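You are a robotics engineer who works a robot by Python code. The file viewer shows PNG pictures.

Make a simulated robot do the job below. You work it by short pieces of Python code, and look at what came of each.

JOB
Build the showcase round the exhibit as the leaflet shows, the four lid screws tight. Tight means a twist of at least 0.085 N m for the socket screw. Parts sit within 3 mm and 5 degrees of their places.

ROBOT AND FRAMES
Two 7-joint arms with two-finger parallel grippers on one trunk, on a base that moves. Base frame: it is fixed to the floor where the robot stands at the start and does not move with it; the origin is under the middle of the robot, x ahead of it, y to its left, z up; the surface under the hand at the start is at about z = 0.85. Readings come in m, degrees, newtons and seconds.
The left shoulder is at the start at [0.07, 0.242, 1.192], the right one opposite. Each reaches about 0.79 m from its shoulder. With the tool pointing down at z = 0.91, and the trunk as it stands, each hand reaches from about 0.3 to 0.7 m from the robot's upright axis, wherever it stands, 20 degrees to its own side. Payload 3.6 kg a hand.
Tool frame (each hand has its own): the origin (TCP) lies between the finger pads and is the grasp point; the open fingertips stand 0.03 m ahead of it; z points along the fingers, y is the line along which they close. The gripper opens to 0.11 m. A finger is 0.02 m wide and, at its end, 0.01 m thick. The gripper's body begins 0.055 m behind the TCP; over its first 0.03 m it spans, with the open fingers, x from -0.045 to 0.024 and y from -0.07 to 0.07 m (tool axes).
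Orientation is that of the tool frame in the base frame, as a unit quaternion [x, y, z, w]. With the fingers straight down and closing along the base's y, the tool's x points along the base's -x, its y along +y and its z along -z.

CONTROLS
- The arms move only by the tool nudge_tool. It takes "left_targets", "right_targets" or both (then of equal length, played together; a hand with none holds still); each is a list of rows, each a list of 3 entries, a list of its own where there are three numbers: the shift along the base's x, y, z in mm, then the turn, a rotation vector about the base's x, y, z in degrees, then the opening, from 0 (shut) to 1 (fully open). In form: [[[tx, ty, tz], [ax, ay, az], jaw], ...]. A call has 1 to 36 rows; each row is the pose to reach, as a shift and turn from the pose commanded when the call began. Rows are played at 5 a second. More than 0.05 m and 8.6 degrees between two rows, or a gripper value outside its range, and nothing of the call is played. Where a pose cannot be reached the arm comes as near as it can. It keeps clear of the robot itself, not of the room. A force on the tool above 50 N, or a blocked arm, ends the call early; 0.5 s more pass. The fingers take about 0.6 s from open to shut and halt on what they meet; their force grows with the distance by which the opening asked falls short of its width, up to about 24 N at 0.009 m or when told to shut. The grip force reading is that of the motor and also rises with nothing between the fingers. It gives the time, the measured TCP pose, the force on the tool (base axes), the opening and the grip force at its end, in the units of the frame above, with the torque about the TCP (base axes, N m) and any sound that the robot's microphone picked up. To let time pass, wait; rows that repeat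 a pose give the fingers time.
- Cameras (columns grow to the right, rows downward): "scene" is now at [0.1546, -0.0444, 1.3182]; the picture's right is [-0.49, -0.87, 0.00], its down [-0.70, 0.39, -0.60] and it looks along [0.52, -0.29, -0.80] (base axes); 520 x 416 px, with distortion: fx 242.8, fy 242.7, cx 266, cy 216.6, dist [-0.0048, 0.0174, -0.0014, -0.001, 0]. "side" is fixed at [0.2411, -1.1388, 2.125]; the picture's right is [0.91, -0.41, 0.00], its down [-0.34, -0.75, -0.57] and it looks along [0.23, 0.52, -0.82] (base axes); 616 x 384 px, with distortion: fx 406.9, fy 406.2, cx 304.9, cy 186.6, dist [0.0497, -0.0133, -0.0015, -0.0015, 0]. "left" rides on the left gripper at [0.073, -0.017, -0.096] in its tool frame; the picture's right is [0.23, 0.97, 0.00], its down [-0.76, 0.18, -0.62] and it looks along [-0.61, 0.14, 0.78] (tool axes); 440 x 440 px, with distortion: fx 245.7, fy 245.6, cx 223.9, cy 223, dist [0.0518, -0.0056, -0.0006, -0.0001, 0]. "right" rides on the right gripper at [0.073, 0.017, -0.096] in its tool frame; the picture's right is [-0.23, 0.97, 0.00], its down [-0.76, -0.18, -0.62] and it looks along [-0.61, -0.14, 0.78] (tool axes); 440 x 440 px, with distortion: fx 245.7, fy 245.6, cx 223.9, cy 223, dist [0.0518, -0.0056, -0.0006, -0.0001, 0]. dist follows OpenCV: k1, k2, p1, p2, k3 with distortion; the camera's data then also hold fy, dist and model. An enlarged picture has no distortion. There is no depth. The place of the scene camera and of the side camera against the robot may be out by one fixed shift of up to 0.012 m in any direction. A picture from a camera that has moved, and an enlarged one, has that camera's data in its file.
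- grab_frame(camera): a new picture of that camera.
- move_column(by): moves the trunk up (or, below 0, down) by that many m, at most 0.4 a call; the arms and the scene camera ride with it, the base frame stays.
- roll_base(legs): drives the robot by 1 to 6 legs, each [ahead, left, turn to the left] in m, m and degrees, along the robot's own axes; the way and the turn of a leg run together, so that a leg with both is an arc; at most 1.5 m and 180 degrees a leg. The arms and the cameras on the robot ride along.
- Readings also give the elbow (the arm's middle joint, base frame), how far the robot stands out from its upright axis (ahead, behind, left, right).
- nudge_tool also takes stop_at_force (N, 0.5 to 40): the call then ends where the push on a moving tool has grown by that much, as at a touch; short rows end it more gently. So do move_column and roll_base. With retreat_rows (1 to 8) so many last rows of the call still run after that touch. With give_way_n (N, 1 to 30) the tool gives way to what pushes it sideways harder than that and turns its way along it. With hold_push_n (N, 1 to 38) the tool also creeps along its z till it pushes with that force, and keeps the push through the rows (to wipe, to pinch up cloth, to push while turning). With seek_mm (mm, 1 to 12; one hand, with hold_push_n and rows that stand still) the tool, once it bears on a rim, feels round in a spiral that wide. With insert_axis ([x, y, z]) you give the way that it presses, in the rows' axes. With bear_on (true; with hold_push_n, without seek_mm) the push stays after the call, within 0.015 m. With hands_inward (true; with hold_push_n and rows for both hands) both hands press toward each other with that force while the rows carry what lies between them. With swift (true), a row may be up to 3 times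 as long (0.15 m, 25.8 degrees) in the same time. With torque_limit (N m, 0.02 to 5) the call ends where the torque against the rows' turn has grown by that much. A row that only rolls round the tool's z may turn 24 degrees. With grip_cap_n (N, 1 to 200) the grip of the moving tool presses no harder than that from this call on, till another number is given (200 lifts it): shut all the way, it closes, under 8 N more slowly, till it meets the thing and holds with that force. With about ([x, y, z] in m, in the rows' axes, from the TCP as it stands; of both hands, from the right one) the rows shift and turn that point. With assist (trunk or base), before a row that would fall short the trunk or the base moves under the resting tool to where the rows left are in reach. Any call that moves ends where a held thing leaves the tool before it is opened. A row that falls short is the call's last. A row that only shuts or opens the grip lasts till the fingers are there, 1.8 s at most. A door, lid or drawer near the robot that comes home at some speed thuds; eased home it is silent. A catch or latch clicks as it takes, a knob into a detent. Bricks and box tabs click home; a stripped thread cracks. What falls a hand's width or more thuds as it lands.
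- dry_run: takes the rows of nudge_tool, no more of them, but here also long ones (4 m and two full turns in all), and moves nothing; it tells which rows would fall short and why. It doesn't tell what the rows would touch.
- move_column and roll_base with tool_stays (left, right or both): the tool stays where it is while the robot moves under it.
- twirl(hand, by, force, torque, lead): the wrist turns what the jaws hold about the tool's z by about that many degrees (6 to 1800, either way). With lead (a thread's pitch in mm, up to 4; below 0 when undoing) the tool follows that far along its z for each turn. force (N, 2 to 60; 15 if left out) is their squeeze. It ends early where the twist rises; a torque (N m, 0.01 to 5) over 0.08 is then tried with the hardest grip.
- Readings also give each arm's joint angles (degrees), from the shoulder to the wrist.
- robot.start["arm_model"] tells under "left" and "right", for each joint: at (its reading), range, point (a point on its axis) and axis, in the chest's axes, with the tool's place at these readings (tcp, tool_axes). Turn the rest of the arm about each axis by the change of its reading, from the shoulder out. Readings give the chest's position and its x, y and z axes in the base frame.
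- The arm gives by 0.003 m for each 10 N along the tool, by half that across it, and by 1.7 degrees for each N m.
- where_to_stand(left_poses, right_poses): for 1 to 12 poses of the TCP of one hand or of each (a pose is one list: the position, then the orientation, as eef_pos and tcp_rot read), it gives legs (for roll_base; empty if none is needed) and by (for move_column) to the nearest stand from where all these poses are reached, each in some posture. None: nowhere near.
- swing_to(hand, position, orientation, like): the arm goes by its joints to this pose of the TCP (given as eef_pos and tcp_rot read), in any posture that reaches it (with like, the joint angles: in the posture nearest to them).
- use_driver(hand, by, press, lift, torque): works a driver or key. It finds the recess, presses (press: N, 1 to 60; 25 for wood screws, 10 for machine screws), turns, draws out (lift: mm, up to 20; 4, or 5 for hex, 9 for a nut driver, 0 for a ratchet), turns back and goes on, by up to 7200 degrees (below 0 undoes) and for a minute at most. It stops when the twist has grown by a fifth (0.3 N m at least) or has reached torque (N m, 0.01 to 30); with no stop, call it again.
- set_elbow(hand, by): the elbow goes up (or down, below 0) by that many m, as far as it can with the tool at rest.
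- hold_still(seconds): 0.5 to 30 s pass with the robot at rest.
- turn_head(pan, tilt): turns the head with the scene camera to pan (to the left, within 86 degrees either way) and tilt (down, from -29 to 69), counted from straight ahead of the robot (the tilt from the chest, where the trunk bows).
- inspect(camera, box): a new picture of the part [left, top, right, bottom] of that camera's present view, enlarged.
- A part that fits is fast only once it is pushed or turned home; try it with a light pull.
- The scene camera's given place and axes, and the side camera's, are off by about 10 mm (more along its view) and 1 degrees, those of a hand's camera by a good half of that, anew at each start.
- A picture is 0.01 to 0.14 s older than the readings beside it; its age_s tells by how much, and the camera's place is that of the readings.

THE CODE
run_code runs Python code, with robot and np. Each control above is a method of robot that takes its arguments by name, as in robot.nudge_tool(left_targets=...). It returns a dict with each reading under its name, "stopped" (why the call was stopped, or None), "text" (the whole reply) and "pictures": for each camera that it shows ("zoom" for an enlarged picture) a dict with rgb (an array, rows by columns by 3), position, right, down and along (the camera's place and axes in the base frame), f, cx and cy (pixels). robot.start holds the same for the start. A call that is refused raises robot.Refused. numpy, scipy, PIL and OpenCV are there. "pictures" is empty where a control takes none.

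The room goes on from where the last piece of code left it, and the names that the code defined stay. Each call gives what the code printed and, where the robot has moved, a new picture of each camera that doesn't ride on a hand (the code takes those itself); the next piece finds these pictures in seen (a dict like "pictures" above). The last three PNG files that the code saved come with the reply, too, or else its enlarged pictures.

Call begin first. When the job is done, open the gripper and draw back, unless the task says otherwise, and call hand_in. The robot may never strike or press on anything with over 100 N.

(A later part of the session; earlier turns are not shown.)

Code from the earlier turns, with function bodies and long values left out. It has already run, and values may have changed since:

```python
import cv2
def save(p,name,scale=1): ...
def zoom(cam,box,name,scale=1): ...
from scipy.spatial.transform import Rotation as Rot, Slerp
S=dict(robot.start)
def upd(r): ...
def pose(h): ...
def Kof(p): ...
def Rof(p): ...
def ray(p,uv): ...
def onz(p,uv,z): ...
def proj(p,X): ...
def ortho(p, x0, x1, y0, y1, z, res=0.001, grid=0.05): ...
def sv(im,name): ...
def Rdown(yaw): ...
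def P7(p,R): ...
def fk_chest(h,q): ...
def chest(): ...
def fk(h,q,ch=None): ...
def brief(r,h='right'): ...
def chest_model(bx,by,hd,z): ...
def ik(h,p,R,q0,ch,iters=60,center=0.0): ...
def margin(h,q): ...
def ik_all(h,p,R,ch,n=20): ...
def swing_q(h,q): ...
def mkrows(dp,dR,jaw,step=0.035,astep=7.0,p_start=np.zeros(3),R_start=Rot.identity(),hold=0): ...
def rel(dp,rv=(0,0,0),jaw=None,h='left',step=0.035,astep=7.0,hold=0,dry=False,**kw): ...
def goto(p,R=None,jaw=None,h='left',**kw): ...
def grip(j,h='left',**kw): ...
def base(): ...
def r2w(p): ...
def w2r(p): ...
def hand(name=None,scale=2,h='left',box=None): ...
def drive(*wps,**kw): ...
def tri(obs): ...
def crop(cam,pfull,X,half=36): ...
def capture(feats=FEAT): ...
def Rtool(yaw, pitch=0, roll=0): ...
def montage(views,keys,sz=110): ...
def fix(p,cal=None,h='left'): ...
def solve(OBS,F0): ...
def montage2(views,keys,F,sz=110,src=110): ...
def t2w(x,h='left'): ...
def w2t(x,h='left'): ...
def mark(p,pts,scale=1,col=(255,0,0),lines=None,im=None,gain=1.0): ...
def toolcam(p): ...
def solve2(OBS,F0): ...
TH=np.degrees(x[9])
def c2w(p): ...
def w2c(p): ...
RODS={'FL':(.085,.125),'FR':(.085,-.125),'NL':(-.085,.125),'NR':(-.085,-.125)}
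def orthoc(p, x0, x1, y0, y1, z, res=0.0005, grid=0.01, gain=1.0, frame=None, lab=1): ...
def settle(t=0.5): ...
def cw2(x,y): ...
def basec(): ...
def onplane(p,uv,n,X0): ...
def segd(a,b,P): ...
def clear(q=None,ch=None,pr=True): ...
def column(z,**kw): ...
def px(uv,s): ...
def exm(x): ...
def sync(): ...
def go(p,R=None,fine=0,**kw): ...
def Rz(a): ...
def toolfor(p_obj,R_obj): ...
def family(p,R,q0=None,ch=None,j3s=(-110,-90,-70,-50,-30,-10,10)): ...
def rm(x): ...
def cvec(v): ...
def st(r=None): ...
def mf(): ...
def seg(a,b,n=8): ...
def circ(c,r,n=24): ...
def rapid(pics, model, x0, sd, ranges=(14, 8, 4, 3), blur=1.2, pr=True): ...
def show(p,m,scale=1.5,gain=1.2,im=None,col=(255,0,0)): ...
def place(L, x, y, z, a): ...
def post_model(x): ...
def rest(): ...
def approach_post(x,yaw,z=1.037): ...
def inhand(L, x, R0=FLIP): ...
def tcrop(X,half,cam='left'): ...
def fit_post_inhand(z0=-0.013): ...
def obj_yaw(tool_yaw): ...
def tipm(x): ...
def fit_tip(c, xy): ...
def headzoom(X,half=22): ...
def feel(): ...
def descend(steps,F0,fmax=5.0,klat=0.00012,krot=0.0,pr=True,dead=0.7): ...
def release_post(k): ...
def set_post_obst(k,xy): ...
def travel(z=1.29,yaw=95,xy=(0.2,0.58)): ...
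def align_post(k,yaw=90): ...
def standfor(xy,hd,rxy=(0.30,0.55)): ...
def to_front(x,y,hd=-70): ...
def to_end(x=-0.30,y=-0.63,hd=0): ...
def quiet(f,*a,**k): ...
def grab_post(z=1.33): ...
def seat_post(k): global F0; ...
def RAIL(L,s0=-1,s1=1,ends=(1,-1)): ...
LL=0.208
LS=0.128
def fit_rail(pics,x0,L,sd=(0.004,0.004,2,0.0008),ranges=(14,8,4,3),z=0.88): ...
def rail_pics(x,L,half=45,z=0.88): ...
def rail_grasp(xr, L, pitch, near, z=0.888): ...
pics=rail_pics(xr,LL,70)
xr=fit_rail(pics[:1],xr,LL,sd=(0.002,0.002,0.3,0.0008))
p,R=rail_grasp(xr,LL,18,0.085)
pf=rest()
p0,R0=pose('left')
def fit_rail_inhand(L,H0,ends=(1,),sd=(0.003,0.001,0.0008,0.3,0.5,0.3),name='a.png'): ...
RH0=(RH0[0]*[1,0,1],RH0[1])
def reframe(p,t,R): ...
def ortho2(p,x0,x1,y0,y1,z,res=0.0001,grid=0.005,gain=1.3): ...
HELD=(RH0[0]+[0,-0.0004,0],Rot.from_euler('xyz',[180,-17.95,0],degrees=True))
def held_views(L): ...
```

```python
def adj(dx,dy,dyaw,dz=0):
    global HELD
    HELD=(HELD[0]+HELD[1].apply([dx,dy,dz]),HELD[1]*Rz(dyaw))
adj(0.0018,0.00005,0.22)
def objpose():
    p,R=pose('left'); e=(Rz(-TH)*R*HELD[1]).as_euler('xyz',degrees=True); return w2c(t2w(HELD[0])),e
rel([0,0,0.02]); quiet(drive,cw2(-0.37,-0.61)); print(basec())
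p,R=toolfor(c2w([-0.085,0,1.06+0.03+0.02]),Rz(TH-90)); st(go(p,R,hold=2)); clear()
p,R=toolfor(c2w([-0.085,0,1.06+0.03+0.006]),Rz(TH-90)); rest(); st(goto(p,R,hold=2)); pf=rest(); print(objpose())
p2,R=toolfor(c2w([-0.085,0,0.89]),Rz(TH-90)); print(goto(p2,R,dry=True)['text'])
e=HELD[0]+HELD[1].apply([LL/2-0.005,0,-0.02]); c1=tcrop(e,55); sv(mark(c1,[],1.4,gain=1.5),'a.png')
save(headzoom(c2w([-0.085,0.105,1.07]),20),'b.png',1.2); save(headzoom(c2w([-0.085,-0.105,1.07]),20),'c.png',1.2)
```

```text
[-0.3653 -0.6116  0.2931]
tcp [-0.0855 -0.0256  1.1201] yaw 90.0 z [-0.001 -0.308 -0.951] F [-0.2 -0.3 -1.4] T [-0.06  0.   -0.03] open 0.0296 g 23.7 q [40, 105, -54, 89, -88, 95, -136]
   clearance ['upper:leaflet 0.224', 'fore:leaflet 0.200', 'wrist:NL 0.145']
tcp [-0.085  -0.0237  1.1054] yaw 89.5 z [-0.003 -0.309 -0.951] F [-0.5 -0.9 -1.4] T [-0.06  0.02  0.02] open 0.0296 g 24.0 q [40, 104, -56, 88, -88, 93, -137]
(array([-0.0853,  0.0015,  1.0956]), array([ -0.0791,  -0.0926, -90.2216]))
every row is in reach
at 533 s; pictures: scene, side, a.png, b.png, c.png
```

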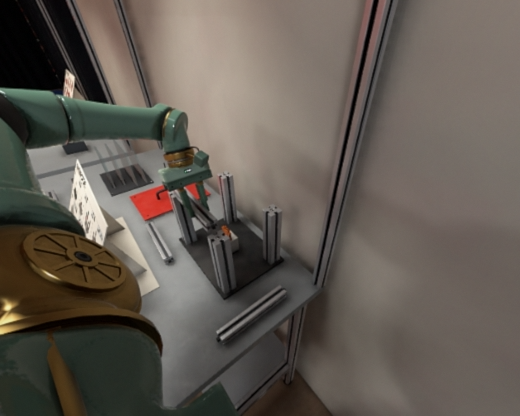

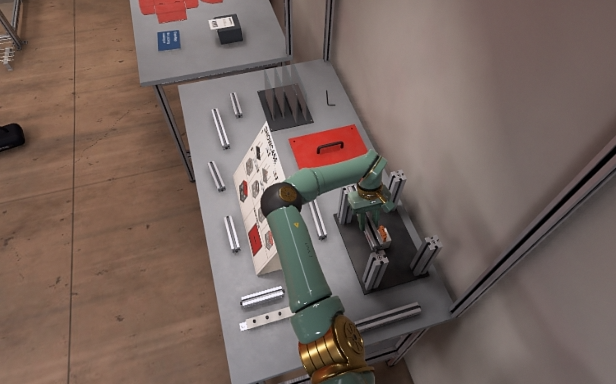

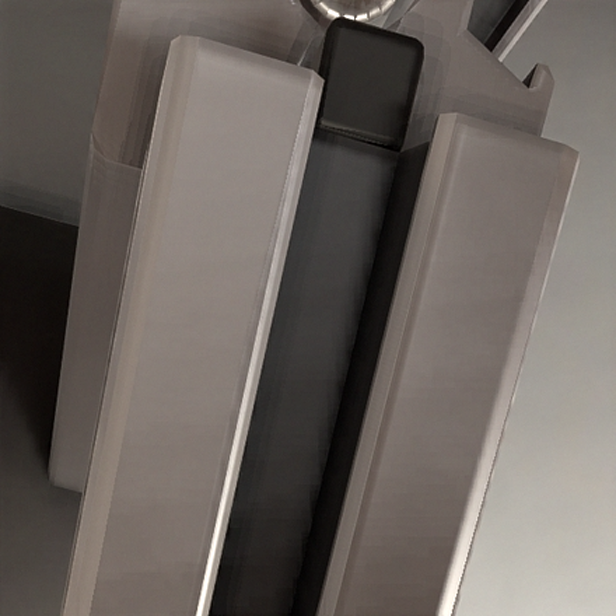

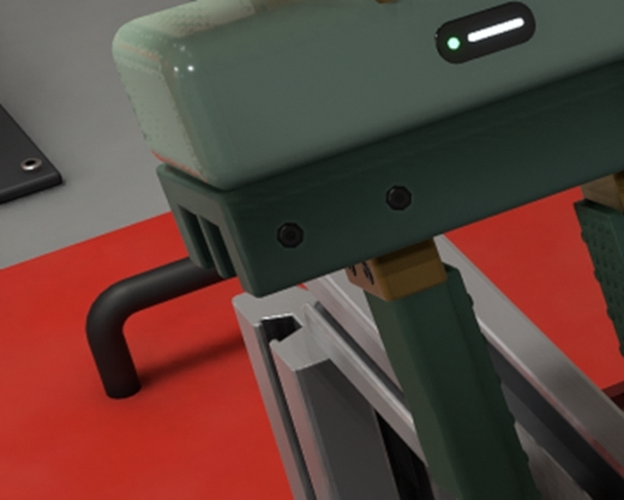

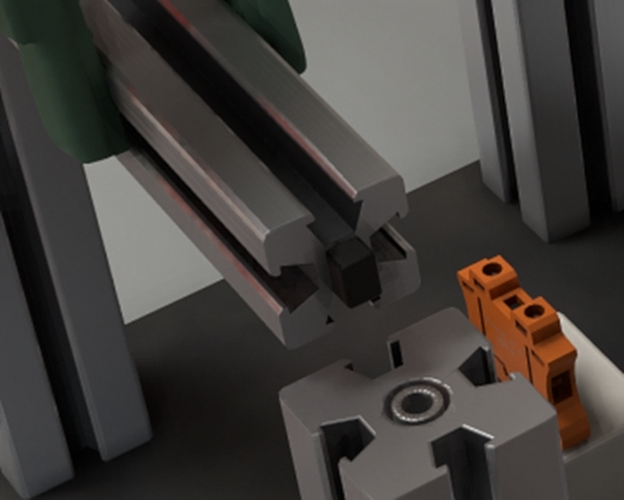

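```python
def avg_pose(n=3):
    # mean of several fresh readings; tiny up-down moves give new ones
    P=[];Q=[]
    for i in range(n):
        rel([0,0,0.0006*(1 if i%2==0 else -1)] if i<n-n%2 else [0,0,0],hold=2); off=np.array([0,0,0.0006]) if (i%2==0 and i<n-n%2) else 0
        p,R=pose('left'); P.append(p-off); Q.append(R); sync(); p,R=pose('left'); P.append(p-off); Q.append(R)
    return np.mean(P,0),Rot.concatenate(Q).mean(),np.std(P,0),np.std([(q*Q[0].inv()).as_rotvec() for q in Q],0)*57.3
def see_post(k,half=60,name=None):
    # post top in the tool frame, from one picture
    pf=rest(); c=fix(crop('left',pf,c2w([*RODS[k],1.06]),half))
    x=rapid(c,post_model,[*RODS[k],0,1.0595],[0.003,0.003,1,0.0012],ranges=(16,10,5,3))
    return x,w2t(c2w([x[0],x[1],x[3]])),show(c,post_model(x),1.2,1.3)
rel(cvec([-0.04,-0.012,0.004]),hold=2)
pa,Ra,sp,sr=avg_pose(4); print(w2c(pa),(Rz(-TH)*Ra*HELD[1]).as_euler('xyz',degrees=True),sp*1000,sr)
x,Xt,im=see_post('NR'); sv(im,'a.png'); print(Xt, w2c(Ra.apply(Xt)+pa))
```

```text
[-0.1248 -0.0354  1.1085] [ -0.1102  -0.1143 -90.3176] [0.4353 0.5539 0.8266] [0.0364 0.0226 0.0683]
  fit [-0.0856 -0.1267 -0.68    1.0595] inliers 24/56
[ 0.0722 -0.0402  0.0742] [-0.0855 -0.1274  1.0603]
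at 538 s; pictures: scene, side, a.png
```

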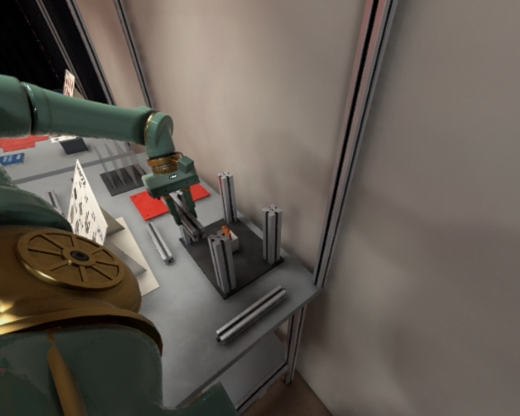

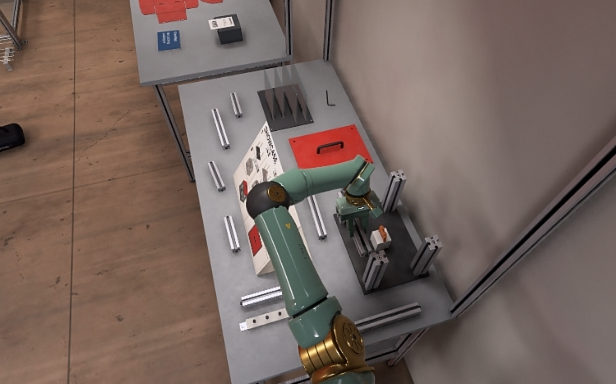

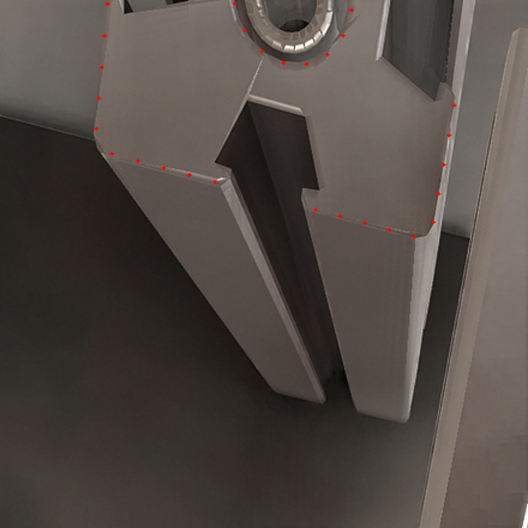

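```python
def servo(p_obj,R_obj,tol=0.0004,atol=0.12,n=4,it=3):
    p,R=toolfor(p_obj,R_obj); sync(); r=goto(p,R,step=0.012,hold=2)
    for i in range(it):
        pa,Ra,_,_=avg_pose(n); e=p-pa; a=np.degrees((R*Ra.inv()).as_rotvec())
        print('  err mm',(Rz(-TH).apply(e)*1000).round(2),'deg',Rz(-TH).apply(a).round(2))
        if np.linalg.norm(e[:2])<tol and abs(e[2])<2*tol and np.abs(a).max()<atol: break
        rel(e,a,hold=2)
PN=w2c(Ra.apply(Xt)+pa)
servo(c2w([PN[0],PN[1]+0.125,PN[2]+0.03+0.004]),Rz(TH-90))
rel([0,0,0.0005],hold=4); F0=feel()[0]; print(F0)
ok=descend([0.002]*12,F0,fmax=3); print(ok)
save(headzoom(c2w([-0.085,-0.105,1.06]),20),'c.png',1.2)
```

```text
err mm [-0.32 -0.72  1.15] deg [-0.12  0.14 -0.13]
  err mm [ 0.07  1.33 -1.23] deg [-0.07  0.12 -0.13]
  err mm [ 0.51 -0.04  0.06] deg [0.07 0.06 0.33]
[ 0.2174 -0.1234 -1.69  ]
   [-0.0852 -0.0037  1.0926] [-0.2  0.3 -0. ] [-0.05  0.01  0.05]
   [-0.0856 -0.0029  1.0917] [-0.2  0.1 -0.5] [-0.05  0.01  0.  ]
   [-0.0858 -0.0041  1.0891] [0.1 0.1 0.2] [-0.06 -0.01  0.  ]
   [-0.0857 -0.0023  1.0875] [-0.4  0.  -0.1] [-0.05 -0.04 -0.02]
   [-0.085  -0.0017  1.0848] [-0.   0.2 -0.4] [-0.02  0.02  0.04]
   [-0.0866 -0.0022  1.0825] [-0.2  1.2 -0.1] [-0.04  0.   -0.02]
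   [-0.0847 -0.0031  1.0807] [-0.6  0.3 -0. ] [-0.03 -0.   -0.04]
   [-0.0852 -0.0026  1.0789] [-0.3  0.2  0.3] [-0.03 -0.   -0.01]
   [-0.0852 -0.0022  1.0782] [-0.   0.8  0. ] [-0.06 -0.05 -0.01]
   [-0.0855 -0.0002  1.0766] [-0.1  0.2  0. ] [-0.04 -0.01  0.  ]
   [-0.0852 -0.0019  1.0729] [-0.2  0.2 -0. ] [-0.05  0.    0.  ]
   [-0.0849 -0.0015  1.0712] [0.3 0.3 0. ] [-0.03  0.01  0.01]
True
at 562 s; pictures: scene, side, c.png
```

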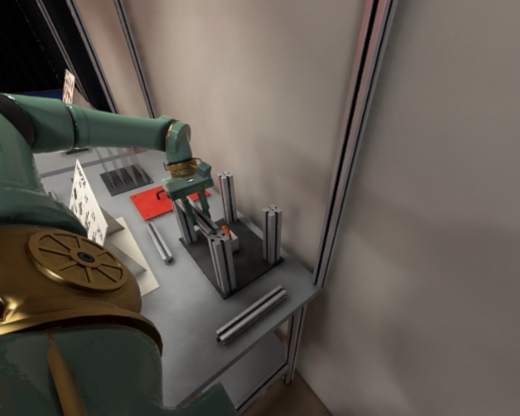

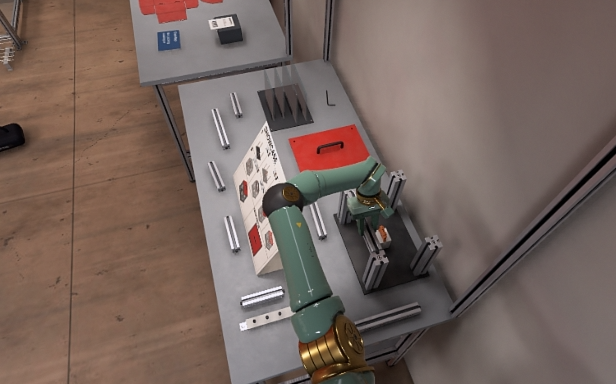

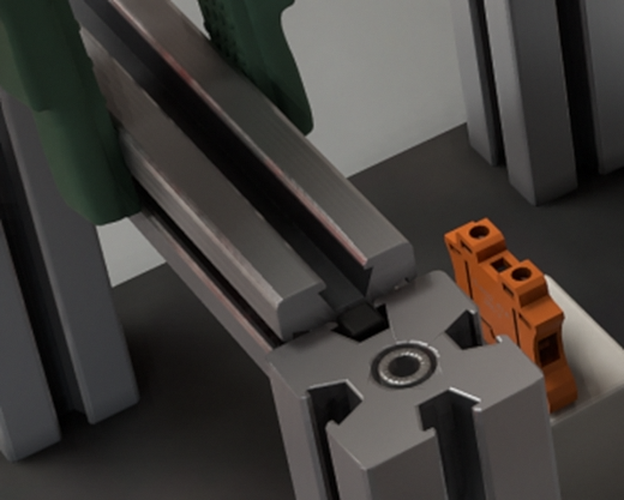

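```python
ok=descend([0.018]*7,F0); print(ok); clear()
ps=robot.grab_frame(camera='side')['pictures']['side']
sv(np.hstack([mark(headzoom(c2w([-0.085,-0.05,1.03]),45),[],1.2)[:460],mark(crop('side',ps,c2w([-0.085,-0.03,1.03]),55),[],1.2)[:460]]),'a.png')
```

```text
[-0.0848 -0.0017  1.0525] [-0.5  0.6 -0.3] [-0.07  0.01 -0.04]
   [-0.085  -0.0022  1.0348] [-0.4  0.3 -0.4] [-0.07  0.   -0.05]
   [-0.0852 -0.0029  1.0176] [-0.3  1.  -0.2] [-0.05 -0.02  0.03]
   [-0.0856 -0.0021  1.0005] [-0.1  0.1  0.1] [-0.02 -0.01 -0.01]
   [-0.0848 -0.0023  0.98  ] [-0.1  1.9  0.2] [-0.04  0.05 -0.01]
   [-0.0846 -0.0024  0.9638] [ 0.   0.  -0.3] [ 0.01 -0.01 -0.02]
   [-0.0845 -0.0012  0.9455] [ 0.1 -0.1 -0.3] [-0.02 -0.   -0.03]
True
   clearance ['upper:leaflet 0.147', 'fore:NL 0.058', 'wrist:NL 0.049']
at 574 s; pictures: scene, side, a.png
```

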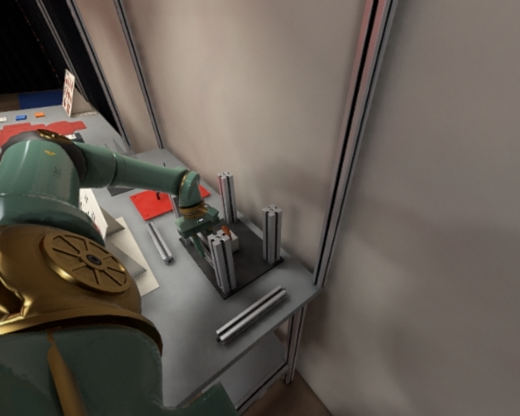

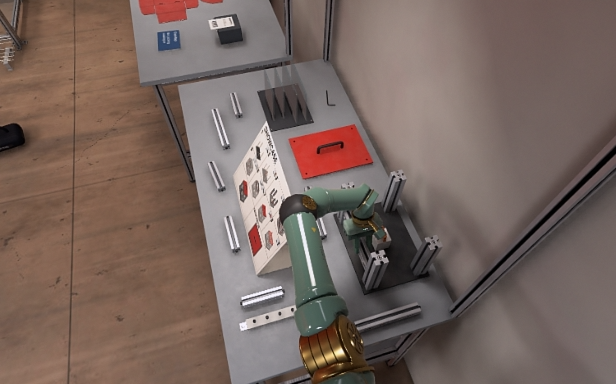

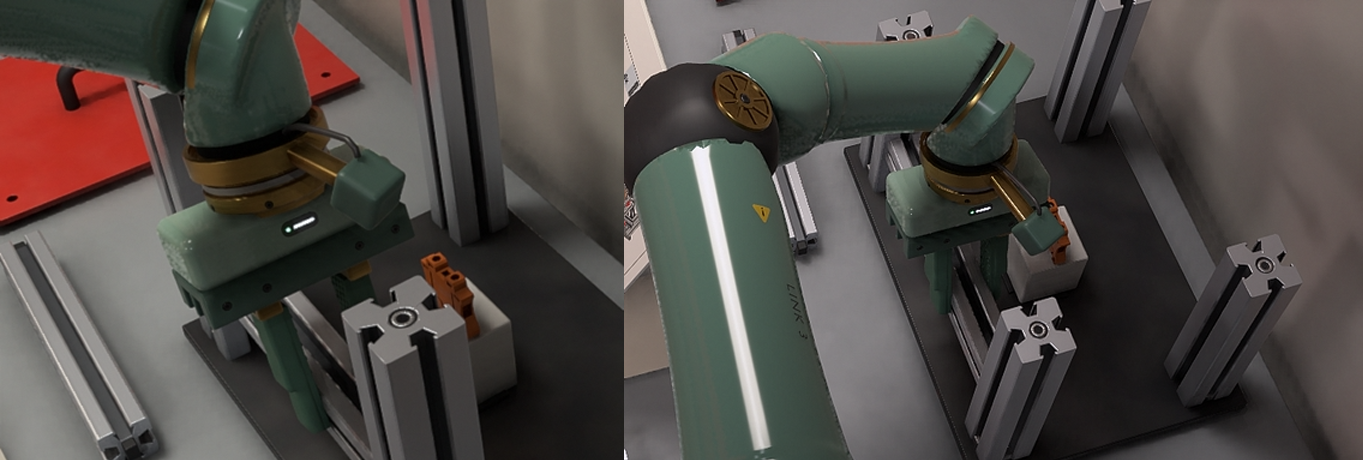

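```python
def land(zgoal,F0,margin=0.008):
    sync(); z=w2c(t2w(HELD[0]))[2]; d=z-zgoal-margin
    if d>0.002:
        n=int(np.ceil(d/0.017))
        if not descend([d/n]*n,F0,pr=False): print('blocked',w2c(t2w(HELD[0])),feel()); return False
    clear(); descend([0.0015]*10,F0,fmax=3.5,pr=False); f=w2c(t2w(HELD[0])); print('landed',f,np.round(feel(),2).tolist())
    return abs(f[2]-zgoal)<0.003 and (feel()[0]-F0)[2]>2
ok=land(0.89,F0)
if ok:
    rel([0,0,0.0008],hold=1); st(grip(0.42)); pf=rest(); im=mark(pf,[],1.2,gain=1.4)
    st(rel([0,0,0.22],step=0.015,stop_at_force=5)); pf=rest(); sv(np.hstack([im,mark(pf,[],1.2,gain=1.4)]),'a.png')
```

```text
clearance ['upper:leaflet 0.118', 'fore:NL 0.033', 'wrist:NL 0.035']
landed [-0.0854 -0.0003  0.8905] [[-0.94, -0.63, 3.31], [0.19, -0.07, 0.11]]
tcp [-0.0857 -0.0252  0.8987] yaw 90.1 z [-0.004 -0.304 -0.953] F [ 0.3 -0.1 -0.3] T [0.   0.   0.01] open 0.0466 g 0.1 q [30, 82, -67, 70, -80, 68, -138]
tcp [-0.0875 -0.0262  1.1204] yaw 90.1 z [-0.004 -0.304 -0.953] F [-0.6  0.  -0.1] T [ 0.03 -0.03  0.02] open 0.0466 g 0.1 q [34, 106, -51, 89, -85, 92, -136]
at 596 s; pictures: scene, side, a.png
```

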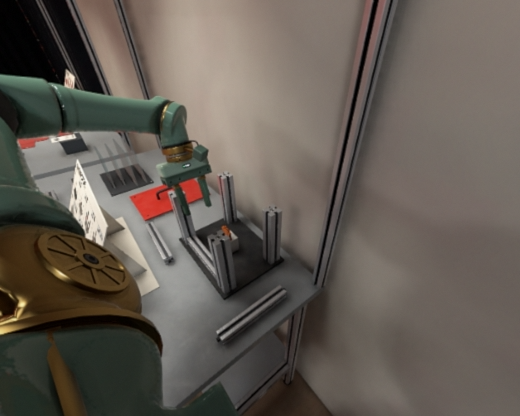

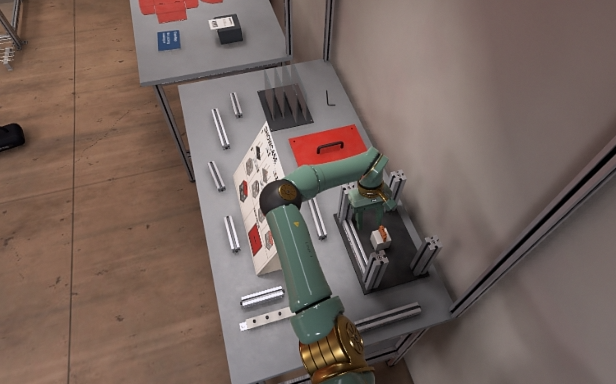

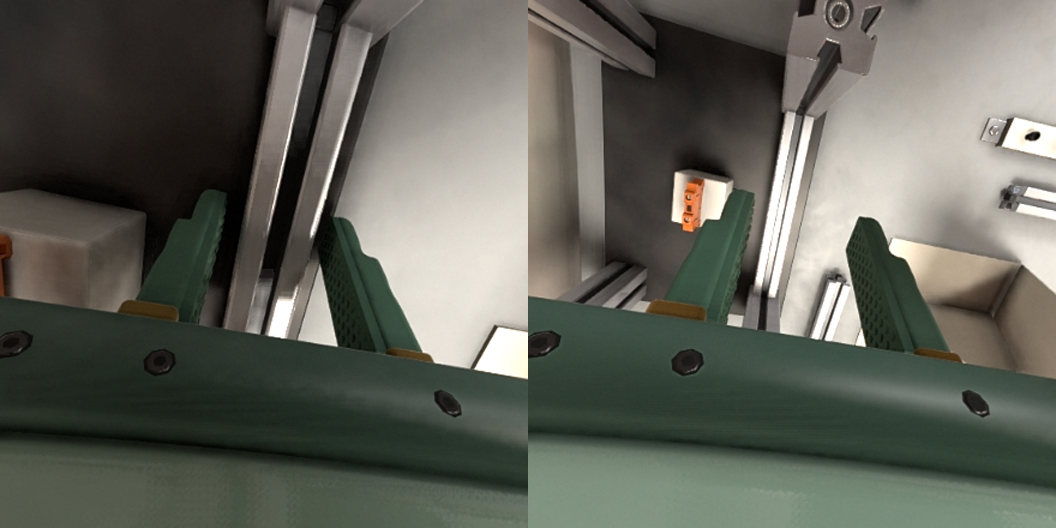

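```python
def hover_rail(x0,L,pitch,near,zh=1.05,jaw=0.55):
    p,R=rail_grasp(x0,L,pitch,near,zh); p=p+Rz(TH+x0[2]).apply([-0.03,0,0]); st(go(p,R,jaw=jaw,hold=2)); clear(); return rest()
st(go(c2w([-0.12,-0.06,1.17])));  quiet(drive,cw2(-0.42,-0.74)); print(basec())
st(go(c2w([-0.12,-0.22,1.17]),Rtool(TH+180,18)))
pf=hover_rail([-0.08,-0.25,0],LL,18,0.079)
sv(orthoc(fix(pf),-0.22,0.06,-0.31,-0.19,0.88,0.0004,0.02),'a.png')
```

```text
tcp [-0.1192 -0.0583  1.1676] yaw 90.0 z [-0.002 -0.302 -0.953] F [-0.   0.1  0.3] T [-0.02 -0.01 -0.02] open 0.0466 g 0.0 q [41, 117, -54, 102, -82, 93, -133]
[-0.4231 -0.7424  0.3931]
tcp [-0.1209 -0.2184  1.1686] yaw 180.2 z [ 0.31  -0.002 -0.951] F [-0.6  0.4  0.5] T [ 0.01 -0.04 -0.02] open 0.0466 g 0.1 q [41, 121, -52, 121, -92, 61, -9]
tcp [-0.0841 -0.2498  1.0499] yaw 179.6 z [ 0.315 -0.001 -0.949] F [0.3 0.4 0.6] T [ 0.   -0.02 -0.02] open 0.0605 g 0.1 q [30, 103, -54, 119, -115, 52, 12]
   clearance ['upper:leaflet 0.283', 'fore:NR 0.157', 'wrist:NR 0.097']
at 603 s; pictures: scene, side, a.png
```

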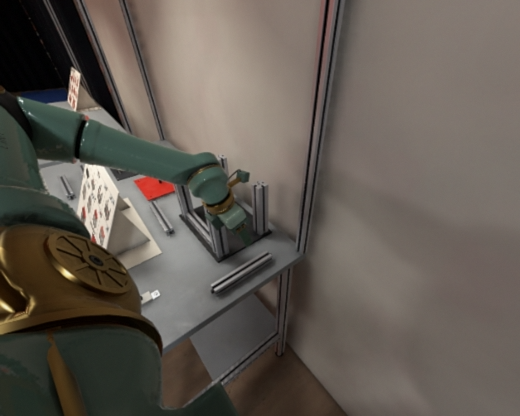

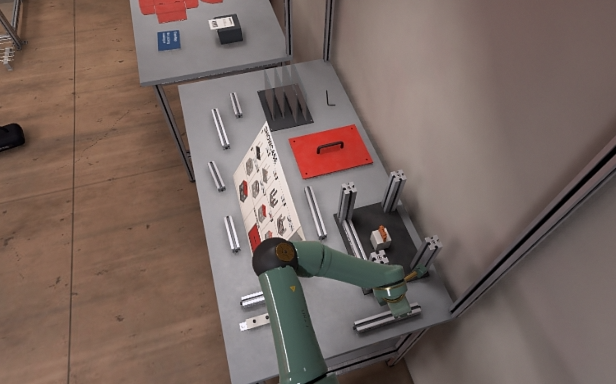

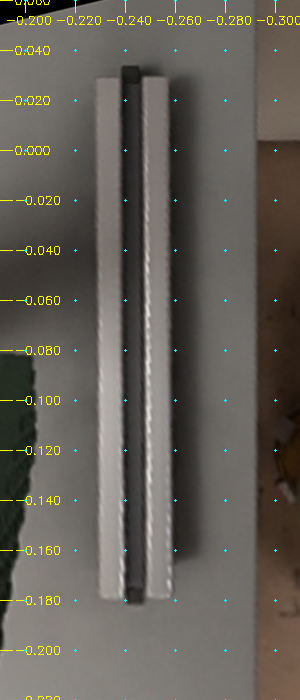

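```python
def approach_rail(x0,L,pitch,near,z=0.888):
    pics=rail_pics(x0,L,55); xr=fit_rail(pics,x0,L,sd=(0.002,0.002,1,0.0005),ranges=(8,5,3))
    p,R=rail_grasp(xr,L,pitch,near,z); goto(p+[0,0,0.06],R,hold=2); pf=rest()
    pics=rail_pics(xr,L,70); x2=fit_rail(pics[:1],xr,L,sd=(0.002,0.002,0.1,0.0005)); im=show(pics[0],place(RAIL(L),x2[0],x2[1],x2[3],x2[2]),1.2)
    if np.hypot(*(x2-xr)[:2])>0.004: sv(im,'a.png'); raise Exception('rail moved?')
    x2[2]=xr[2]; p,R=rail_grasp(x2,L,pitch,near,z); st(goto(p,R,step=0.015,hold=2,stop_at_force=6)); clear(); pf=rest()
    sv(np.hstack([im,show(fix(pf),place(RAIL(L),x2[0],x2[1],x2[3],x2[2]),1.2)]),'a.png'); return x2
xr=approach_rail([-0.0752,-0.2432,0.4],LL,18,0.078)
```

```text
fit [-0.0751 -0.2438  0.4841  0.8804] inliers 66/184
  fit [-0.0738 -0.2444  0.518   0.8795] inliers 25/92
tcp [-0.0487 -0.2428  0.8873] yaw 180.7 z [ 0.303  0.003 -0.953] F [-0.4 -0.1 -0.2] T [ 0.   -0.02  0.  ] open 0.0605 g 0.0 q [23, 78, -57, 94, -128, 46, 13]
   clearance ['upper:leaflet 0.186', 'fore:NR 0.051', 'wrist:NR 0.053']
at 609 s; pictures: scene, side, a.png
```

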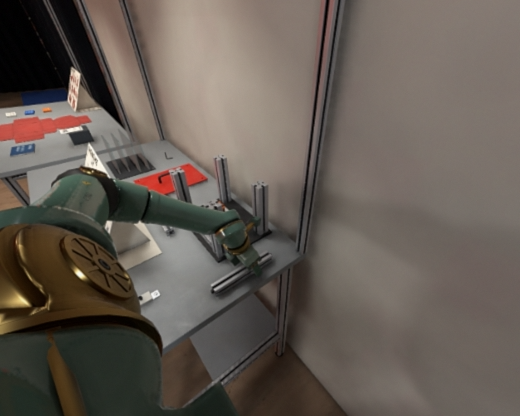

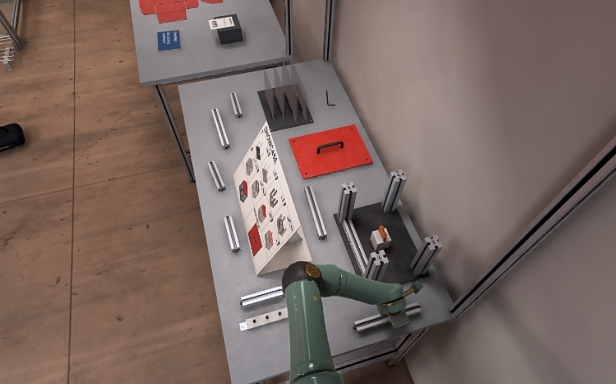

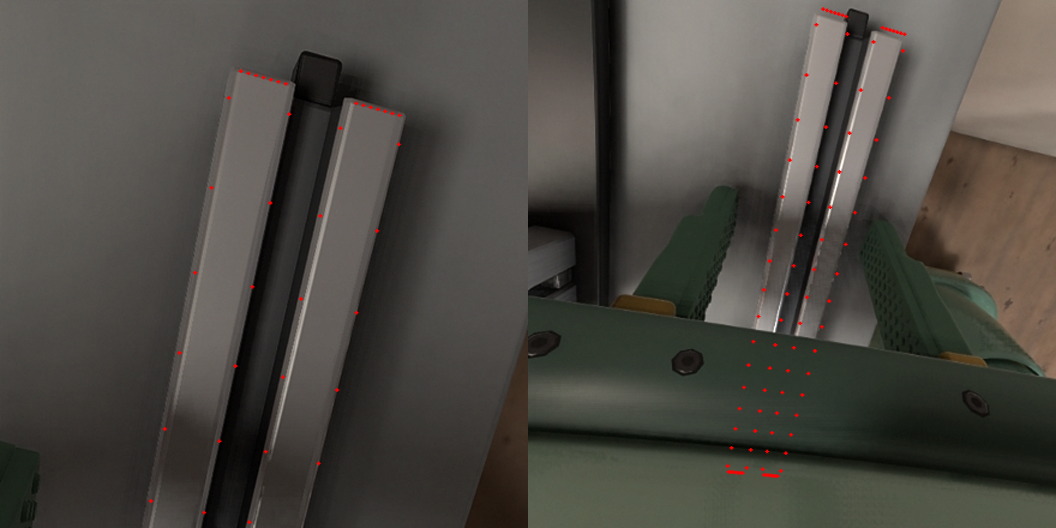

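```python
def grab_rail(xr,L,zl=1.15):
    global HELD
    st(grip(0.0)); pa,Ra,_,_=avg_pose(2)
    t=Ra.inv().apply(place(np.array([[0,0,0.]]),xr[0],xr[1],0.88,xr[2])[0]-pa); e=(Ra.inv()*Rz(TH+xr[2])).as_euler('xyz',degrees=True)
    HELD=(np.array([t[0],-0.0004,t[2]]),Rot.from_euler('xyz',[180,e[1],0],degrees=True)); print(t,e)
    rel([0,0,0.02],step=0.005); sync(); st(rel([0,0,zl-pose('left')[0][2]],step=0.03,hold=3)); print(mf()); rest()
    sv(held_views(L),'a.png')
grab_rail(xr,LL)
```

```text
tcp [-0.0489 -0.2433  0.887 ] yaw 180.7 z [ 0.303  0.001 -0.953] F [ 0.1 -0.6  0. ] T [-0.01  0.08  0.02] open 0.0298 g 24.1 q [23, 78, -57, 94, -128, 45, 13]
[-0.0262  0.0005 -0.0012] [-179.8779  -17.7062    0.2085]
tcp [-0.0488 -0.2434  1.1513] yaw 180.8 z [ 0.309  0.002 -0.951] F [-0.3  1.4 -1.8] T [-0.01 -0.04  0.02] open 0.0298 g 24.1 q [40, 101, -40, 114, -111, 78, -3]
[-0.2767  0.0352 -1.34  ]
at 615 s; pictures: scene, side, a.png
```

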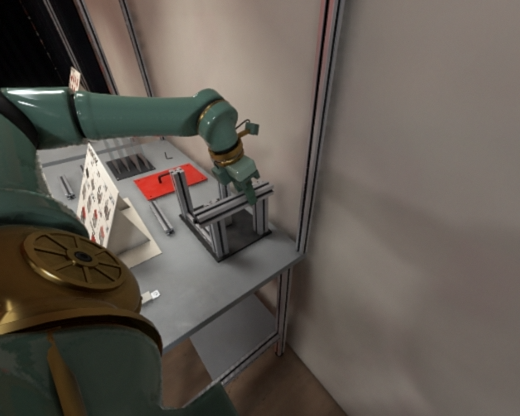

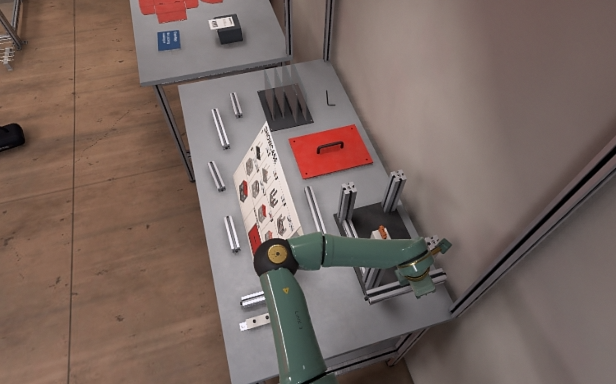

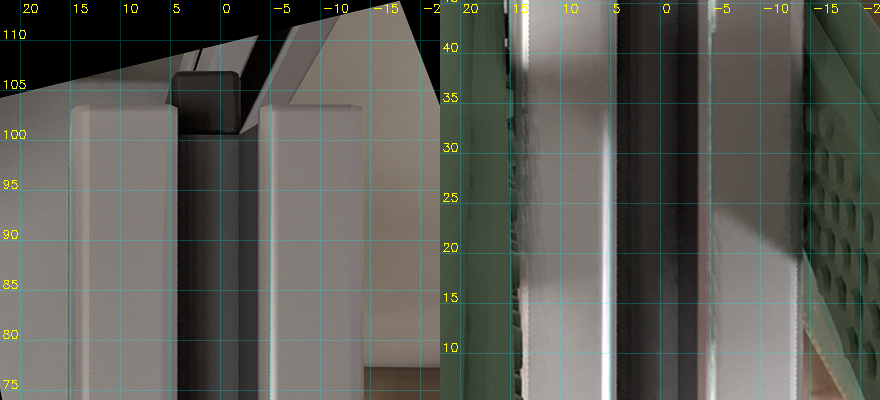

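```python
adj(-0.0001,0.0003,0,-0.0007)
def line_up(k,dirdeg,span,hz,side=0.04,back=0.012,half=60):
    # k: post on the camera side; dirdeg: case direction from the part's middle to that post; hz: height of the part's origin over the post's top
    u=Rz(dirdeg).apply([1,0,0]); v=Rz(dirdeg).apply([0,1,0]); P=np.array([*RODS[k],1.06])
    p,R=toolfor(c2w(P-u*span/2-v*side+u*back+[0,0,hz+0.006]),Rz(TH+dirdeg)); st(go(p,R,hold=2)); clear()
    pa,Ra,_,_=avg_pose(4); x,Xt,im=see_post(k,half); PN=w2c(Ra.apply(Xt)+pa); print('post',PN)
    servo(c2w(PN-u*span/2+[0,0,hz]),Rz(TH+dirdeg),tol=0.0006,atol=0.2,it=2)
    return PN,im
st(go(c2w([-0.12,-0.16,1.17]),Rtool(TH+92,18)))
quiet(drive,cw2(-0.25,-0.65),(TH-6,),cw2(-0.20,-0.61)); print(basec())
PN,im=line_up('FR',-90,0.25,0.034); sv(im,'a.png')
p2,R=toolfor(c2w([0.085,0,0.89]),Rz(TH-90)); print(goto(p2,R,dry=True)['text'])
upd(robot.turn_head(pan=62,tilt=40)); save(headzoom(c2w([0.085,-0.105,1.07]),20),'c.png',1.2)
```

```text
tcp [-0.1198 -0.1591  1.1697] yaw 91.8 z [ 0.009 -0.316 -0.949] F [ 0.1  0.6 -2. ] T [-0.08 -0.03  0.01] open 0.0298 g 24.1 q [33, 105, -40, 87, -91, 104, -136]
base [0.4164, -1.288, -12.6] out [0.358, 0.314, 0.692, 0.402] tcp [0.8387, -0.7874, 1.1692] stopped in leg 2: the robot was blocked (the scanner: something stands in an arm's way); the commanded pose is now the measured one ['stops so far: 1', "stopped in leg 2: the robot was blocked (the scanner: something stands in an arm's way); the commanded pose is now the measured one"]
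[-0.2441 -0.6489 -5.3069]
tcp [ 0.043  -0.0373  1.1076] yaw 90.0 z [-0.004 -0.305 -0.952] F [ 0.7  0.5 -2. ] T [-0.05 -0.03  0.02] open 0.0298 g 23.8 q [38, 111, -64, 83, -77, 88, -144]
   >> ['stops so far: 1']
   clearance ['upper:framepost 0.237', 'fore:wall 0.075', 'wrist:wall 0.078']
  fit [ 0.0854 -0.1239 -0.0009  1.0614] inliers 21/56
post [ 0.0847 -0.1246  1.0612]
  err mm [0.89 1.33 2.01] deg [-0.02  0.03  0.04]
  err mm [-0.34  0.9  -0.8 ] deg [-0.    0.01  0.09]
every row is in reach
at 638 s; pictures: scene, side, a.png, c.png
```

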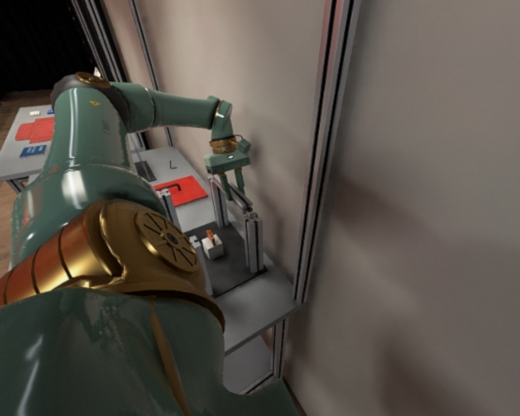

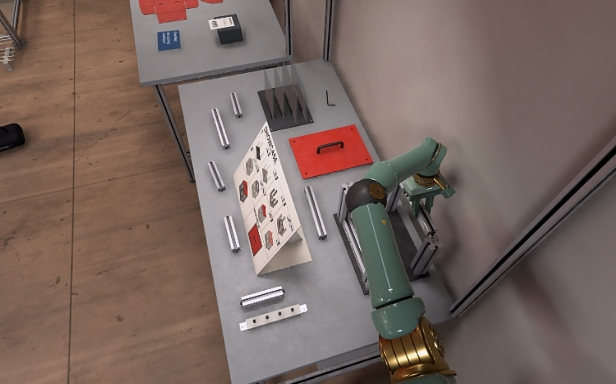

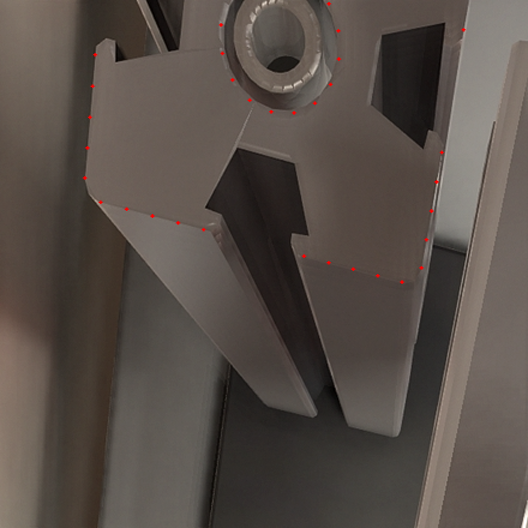

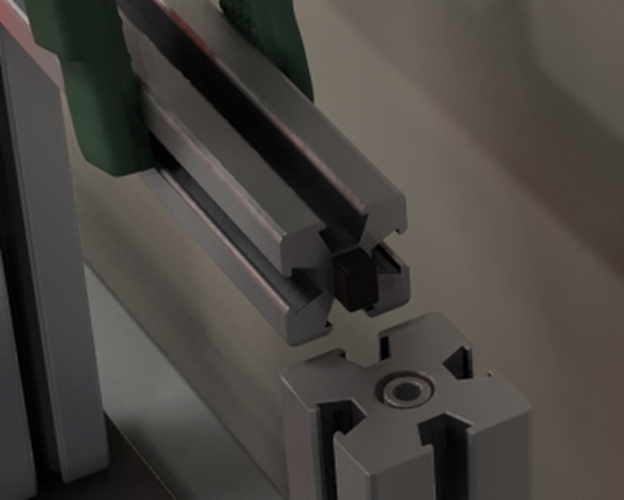

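```python
KNOWN=('clock','left_','right_','trunk travel','robot x','stands out','chest ','head pan','left joints allow','right joints allow','stops so far')
def st(r=None):
    p,R=pose('left')
    z=Rz(-TH).apply(R.apply([0,0,1])); y=R.apply([0,1,0])
    yaw=(np.degrees(np.arctan2(y[1],y[0]))-90-TH)%360
    print('tcp',w2c(p),'yaw %.1f'%yaw,'z',z.round(3),'F',Rz(-TH).apply(S['left_wrist_force']).round(1),'open',S['left_opening'],'g',S['left_grasp_force'],'q',np.round(S['left_joint angles']).astype(int).tolist())
    if r is not None:
        ex=[l[:300] for l in r['text'].split('\n') if not l.startswith(KNOWN)]
        if ex: print('   >>',ex)
def drive(*wps,**kw):
    b=base().copy(); legs=[]; hr=w2r(pose('left')[0])
    for w in wps:
        if len(w)==1:
            d=(w[0]-b[2]+180)%360-180; legs.append([0.,0.,float(d)]); b[2]=w[0]
        else:
            v=Rz(-b[2]).apply([w[0]-b[0],w[1]-b[1],0]); legs.append([float(v[0]),float(v[1]),0.]); b[:2]=w
        hc=w2c(Rz(b[2]).apply(hr)+[b[0],b[1],0])
        assert hc[0]<0.045 or hc[0]<w2c(pose('left')[0])[0] or 'tool_stays' in kw,('hand would near the wall',hc)
    r=upd(robot.roll_base(legs=legs,**kw))
    ex=[l for l in r['text'].split('\n') if not l.startswith(KNOWN)]
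    print('base',basec(),r.get('stopped'),ex)
    return r
def enter(n=12,d=0.002):
    global F0
    rel([0,0,0.0005],hold=4); F0=feel()[0]
    ok=descend([d]*n,F0,fmax=3,pr=False); print('entered' if ok else 'BLOCKED',w2c(t2w(HELD[0])),(feel()[0]-F0).round(1),feel()[1].round(2)); return ok
def leave(up=0.22,jaw=0.42):
    rel([0,0,0.0008],hold=1); st(grip(jaw)); pf=rest(); im=mark(pf,[],1.2,gain=1.4)
    st(rel([0,0,up],step=0.015,stop_at_force=5)); pf=rest(); sv(np.hstack([im,mark(pf,[],1.2,gain=1.4)]),'a.png')
if enter():
    if land(0.89,F0): leave()
```

```text
entered [0.0847 0.0003 1.0729] [ 0.2 -0.1 -0. ] [-0.06 -0.02 -0.04]
   clearance ['upper:NR 0.127', 'fore:FL 0.031', 'wrist:FL 0.034']
landed [0.0853 0.0003 0.8917] [[0.33, -0.37, 4.85], [-0.22, 0.05, -0.09]]
tcp [ 0.0831 -0.0255  0.8984] yaw 90.2 z [ 0.002 -0.304 -0.953] F [-0.5 -0.4 -0.1] open 0.0464 g 0.0 q [28, 78, -64, 50, -77, 76, -151]
tcp [ 0.0849 -0.0271  1.1172] yaw 90.1 z [ 0.    -0.302 -0.953] F [-0.4 -0.1 -0.4] open 0.0464 g 0.1 q [30, 104, -50, 73, -84, 96, -146]
at 684 s; pictures: scene, side, a.png
```

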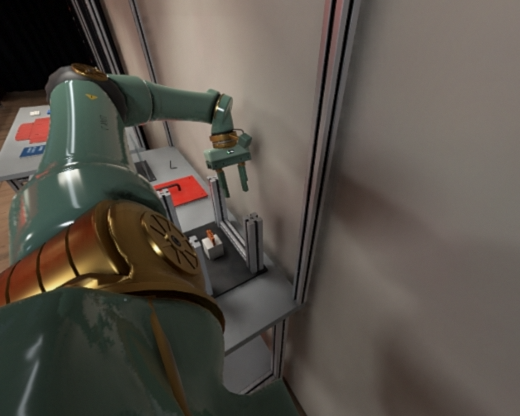

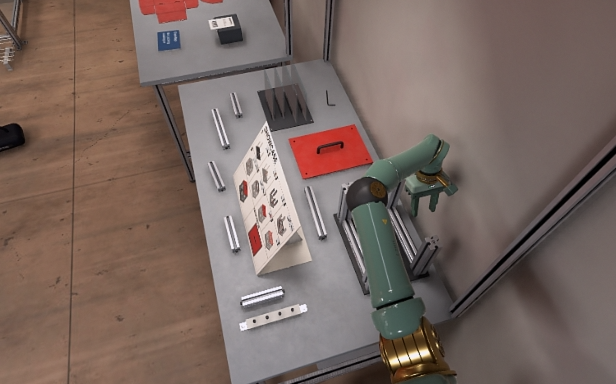

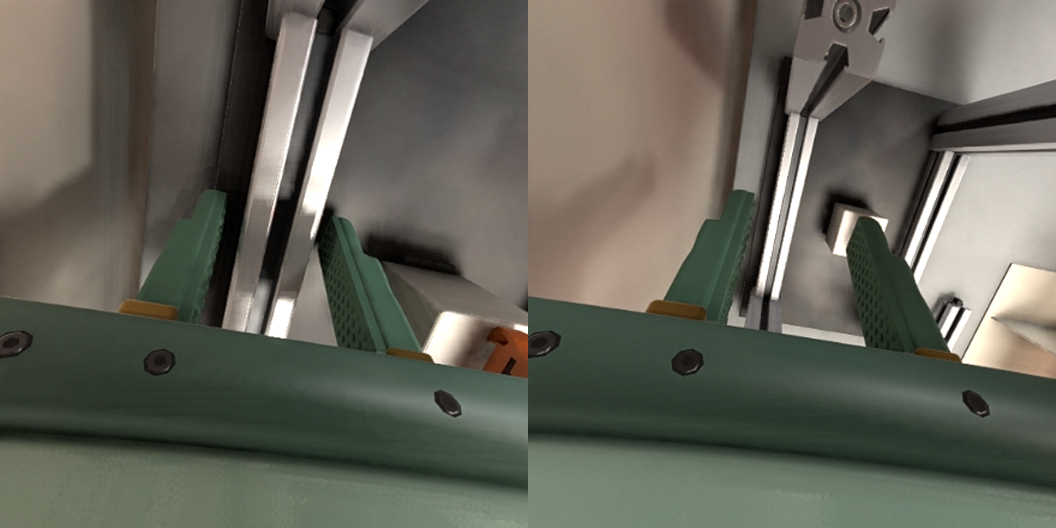

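```python
st(go(c2w([0.0,-0.06,1.2]),Rtool(TH+95,0))); drive(cw2(-0.45,-0.70),(TH,),cw2(-0.62,-0.68))
upd(robot.turn_head(pan=45,tilt=5))
ps=robot.grab_frame(camera='scene')['pictures']['scene']; hc=np.array(ps['position']); print(w2r(hc))
pt=r2w([0.40,0.42,hc[2]-0.11]); d=pt-hc; az=np.degrees(np.arctan2(d[1],d[0]))
ims=[]
for yaw in (az+90,az+180):
    st(go(pt,Rdown(yaw),jaw=0.27,hold=2)); rest(); c=headzoom(t2w([0.02,0,-0.1]),85); p0,R0=pose('left')
    if yaw==az+90:
        Rv=R0*Rot.from_matrix(np.array([[0,0,-1],[1,0,0],[0,-1,0]]).T)   # view x=up, view y=tool x
        ims.append(ortho2(reframe(c,p0,Rv),-0.04,0.25,-0.08,0.13,0.0,0.0004,0.02,1.2))
    else:
        Rv=R0*Rot.from_matrix(np.array([[0,0,-1],[0,1,0],[1,0,0]]).T)
        ims.append(ortho2(reframe(c,p0,Rv),-0.04,0.25,-0.1,0.1,0.0,0.0004,0.02,1.2))
sv(np.hstack(ims),'a.png')
```

```text
tcp [-0.0006 -0.0604  1.1994] yaw 95.1 z [ 0.    -0.004 -1.   ] F [ 0.5  0.2 -1. ] open 0.0464 g 0.1 q [40, 132, -59, 108, -85, 82, -123]
base [-0.6309 -0.6774  0.0931] None []
[0.1218 0.083  1.5376]
tcp [-0.2323 -0.2558  1.4271] yaw 140.3 z [-0.003 -0.    -1.   ] F [ 0.2 -0.1  0. ] open 0.0299 g 0.0 q [-9, 138, 21, 79, -88, 125, -75]
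tcp [-0.2303 -0.2571  1.4301] yaw 230.6 z [-0.004 -0.001 -1.   ] F [-0.4  1.  -0.5] open 0.0299 g 0.0 q [-11, 136, 26, 78, -92, 128, 15]
at 698 s; pictures: scene, side, a.png
```

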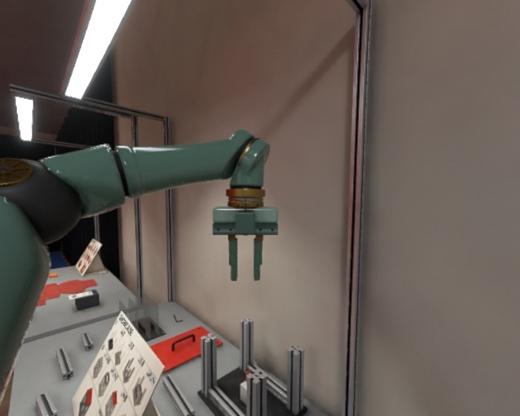

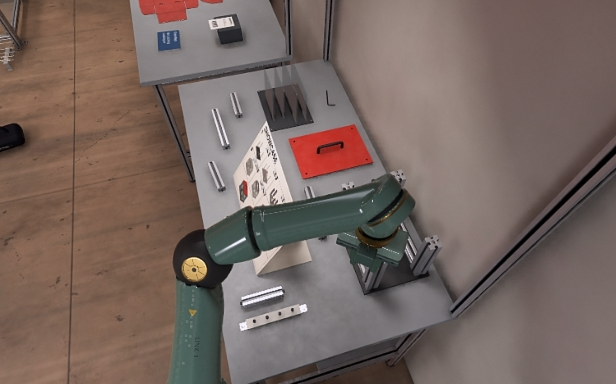

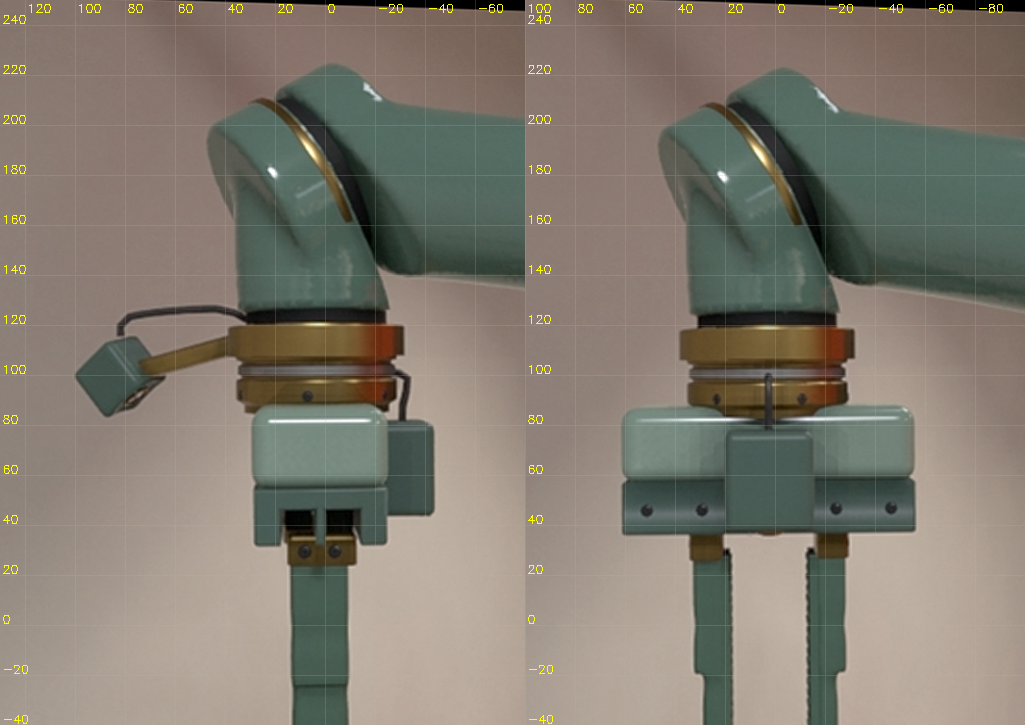

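```python
st(go(c2w([-0.30,-0.15,1.25]),Rtool(TH+180))); drive(cw2(-0.74,-0.60))
st(go(c2w([-0.44,-0.10,1.2]),Rtool(TH+180)))
p,R=rail_grasp([-0.428,-0.073,0],LS,0,0.076,1.04); st(go(p+cvec([0.0,-0.01,0]),R,jaw=0.5,hold=2)); clear(); pf=rest()
sv(orthoc(fix(pf),-0.52,-0.33,-0.16,0.02,0.88,0.0004,0.02),'a.png')
```

```text
tcp [-0.2984 -0.1514  1.2474] yaw 180.2 z [ 0.    -0.005 -1.   ] F [-0.3 -0.1  0.4] open 0.0299 g 0.0 q [19, 108, -10, 101, -110, 114, -30]
base [-0.7381 -0.6034  0.1931] None []
tcp [-0.4429 -0.101   1.1981] yaw 180.2 z [ 0.    -0.005 -1.   ] F [0.7 0.2 0.1] open 0.0299 g 0.0 q [38, 109, -33, 115, -107, 104, -18]
tcp [-0.4381 -0.0807  1.0408] yaw 179.7 z [-0.002  0.007 -1.   ] F [ 0.3 -0.2 -0.2] open 0.0546 g 0.0 q [33, 100, -54, 111, -112, 77, -8]
   clearance ['upper:leaflet 0.420', 'fore:leaflet 0.164', 'wrist:leaflet 0.129']
at 705 s; pictures: scene, side, a.png
```

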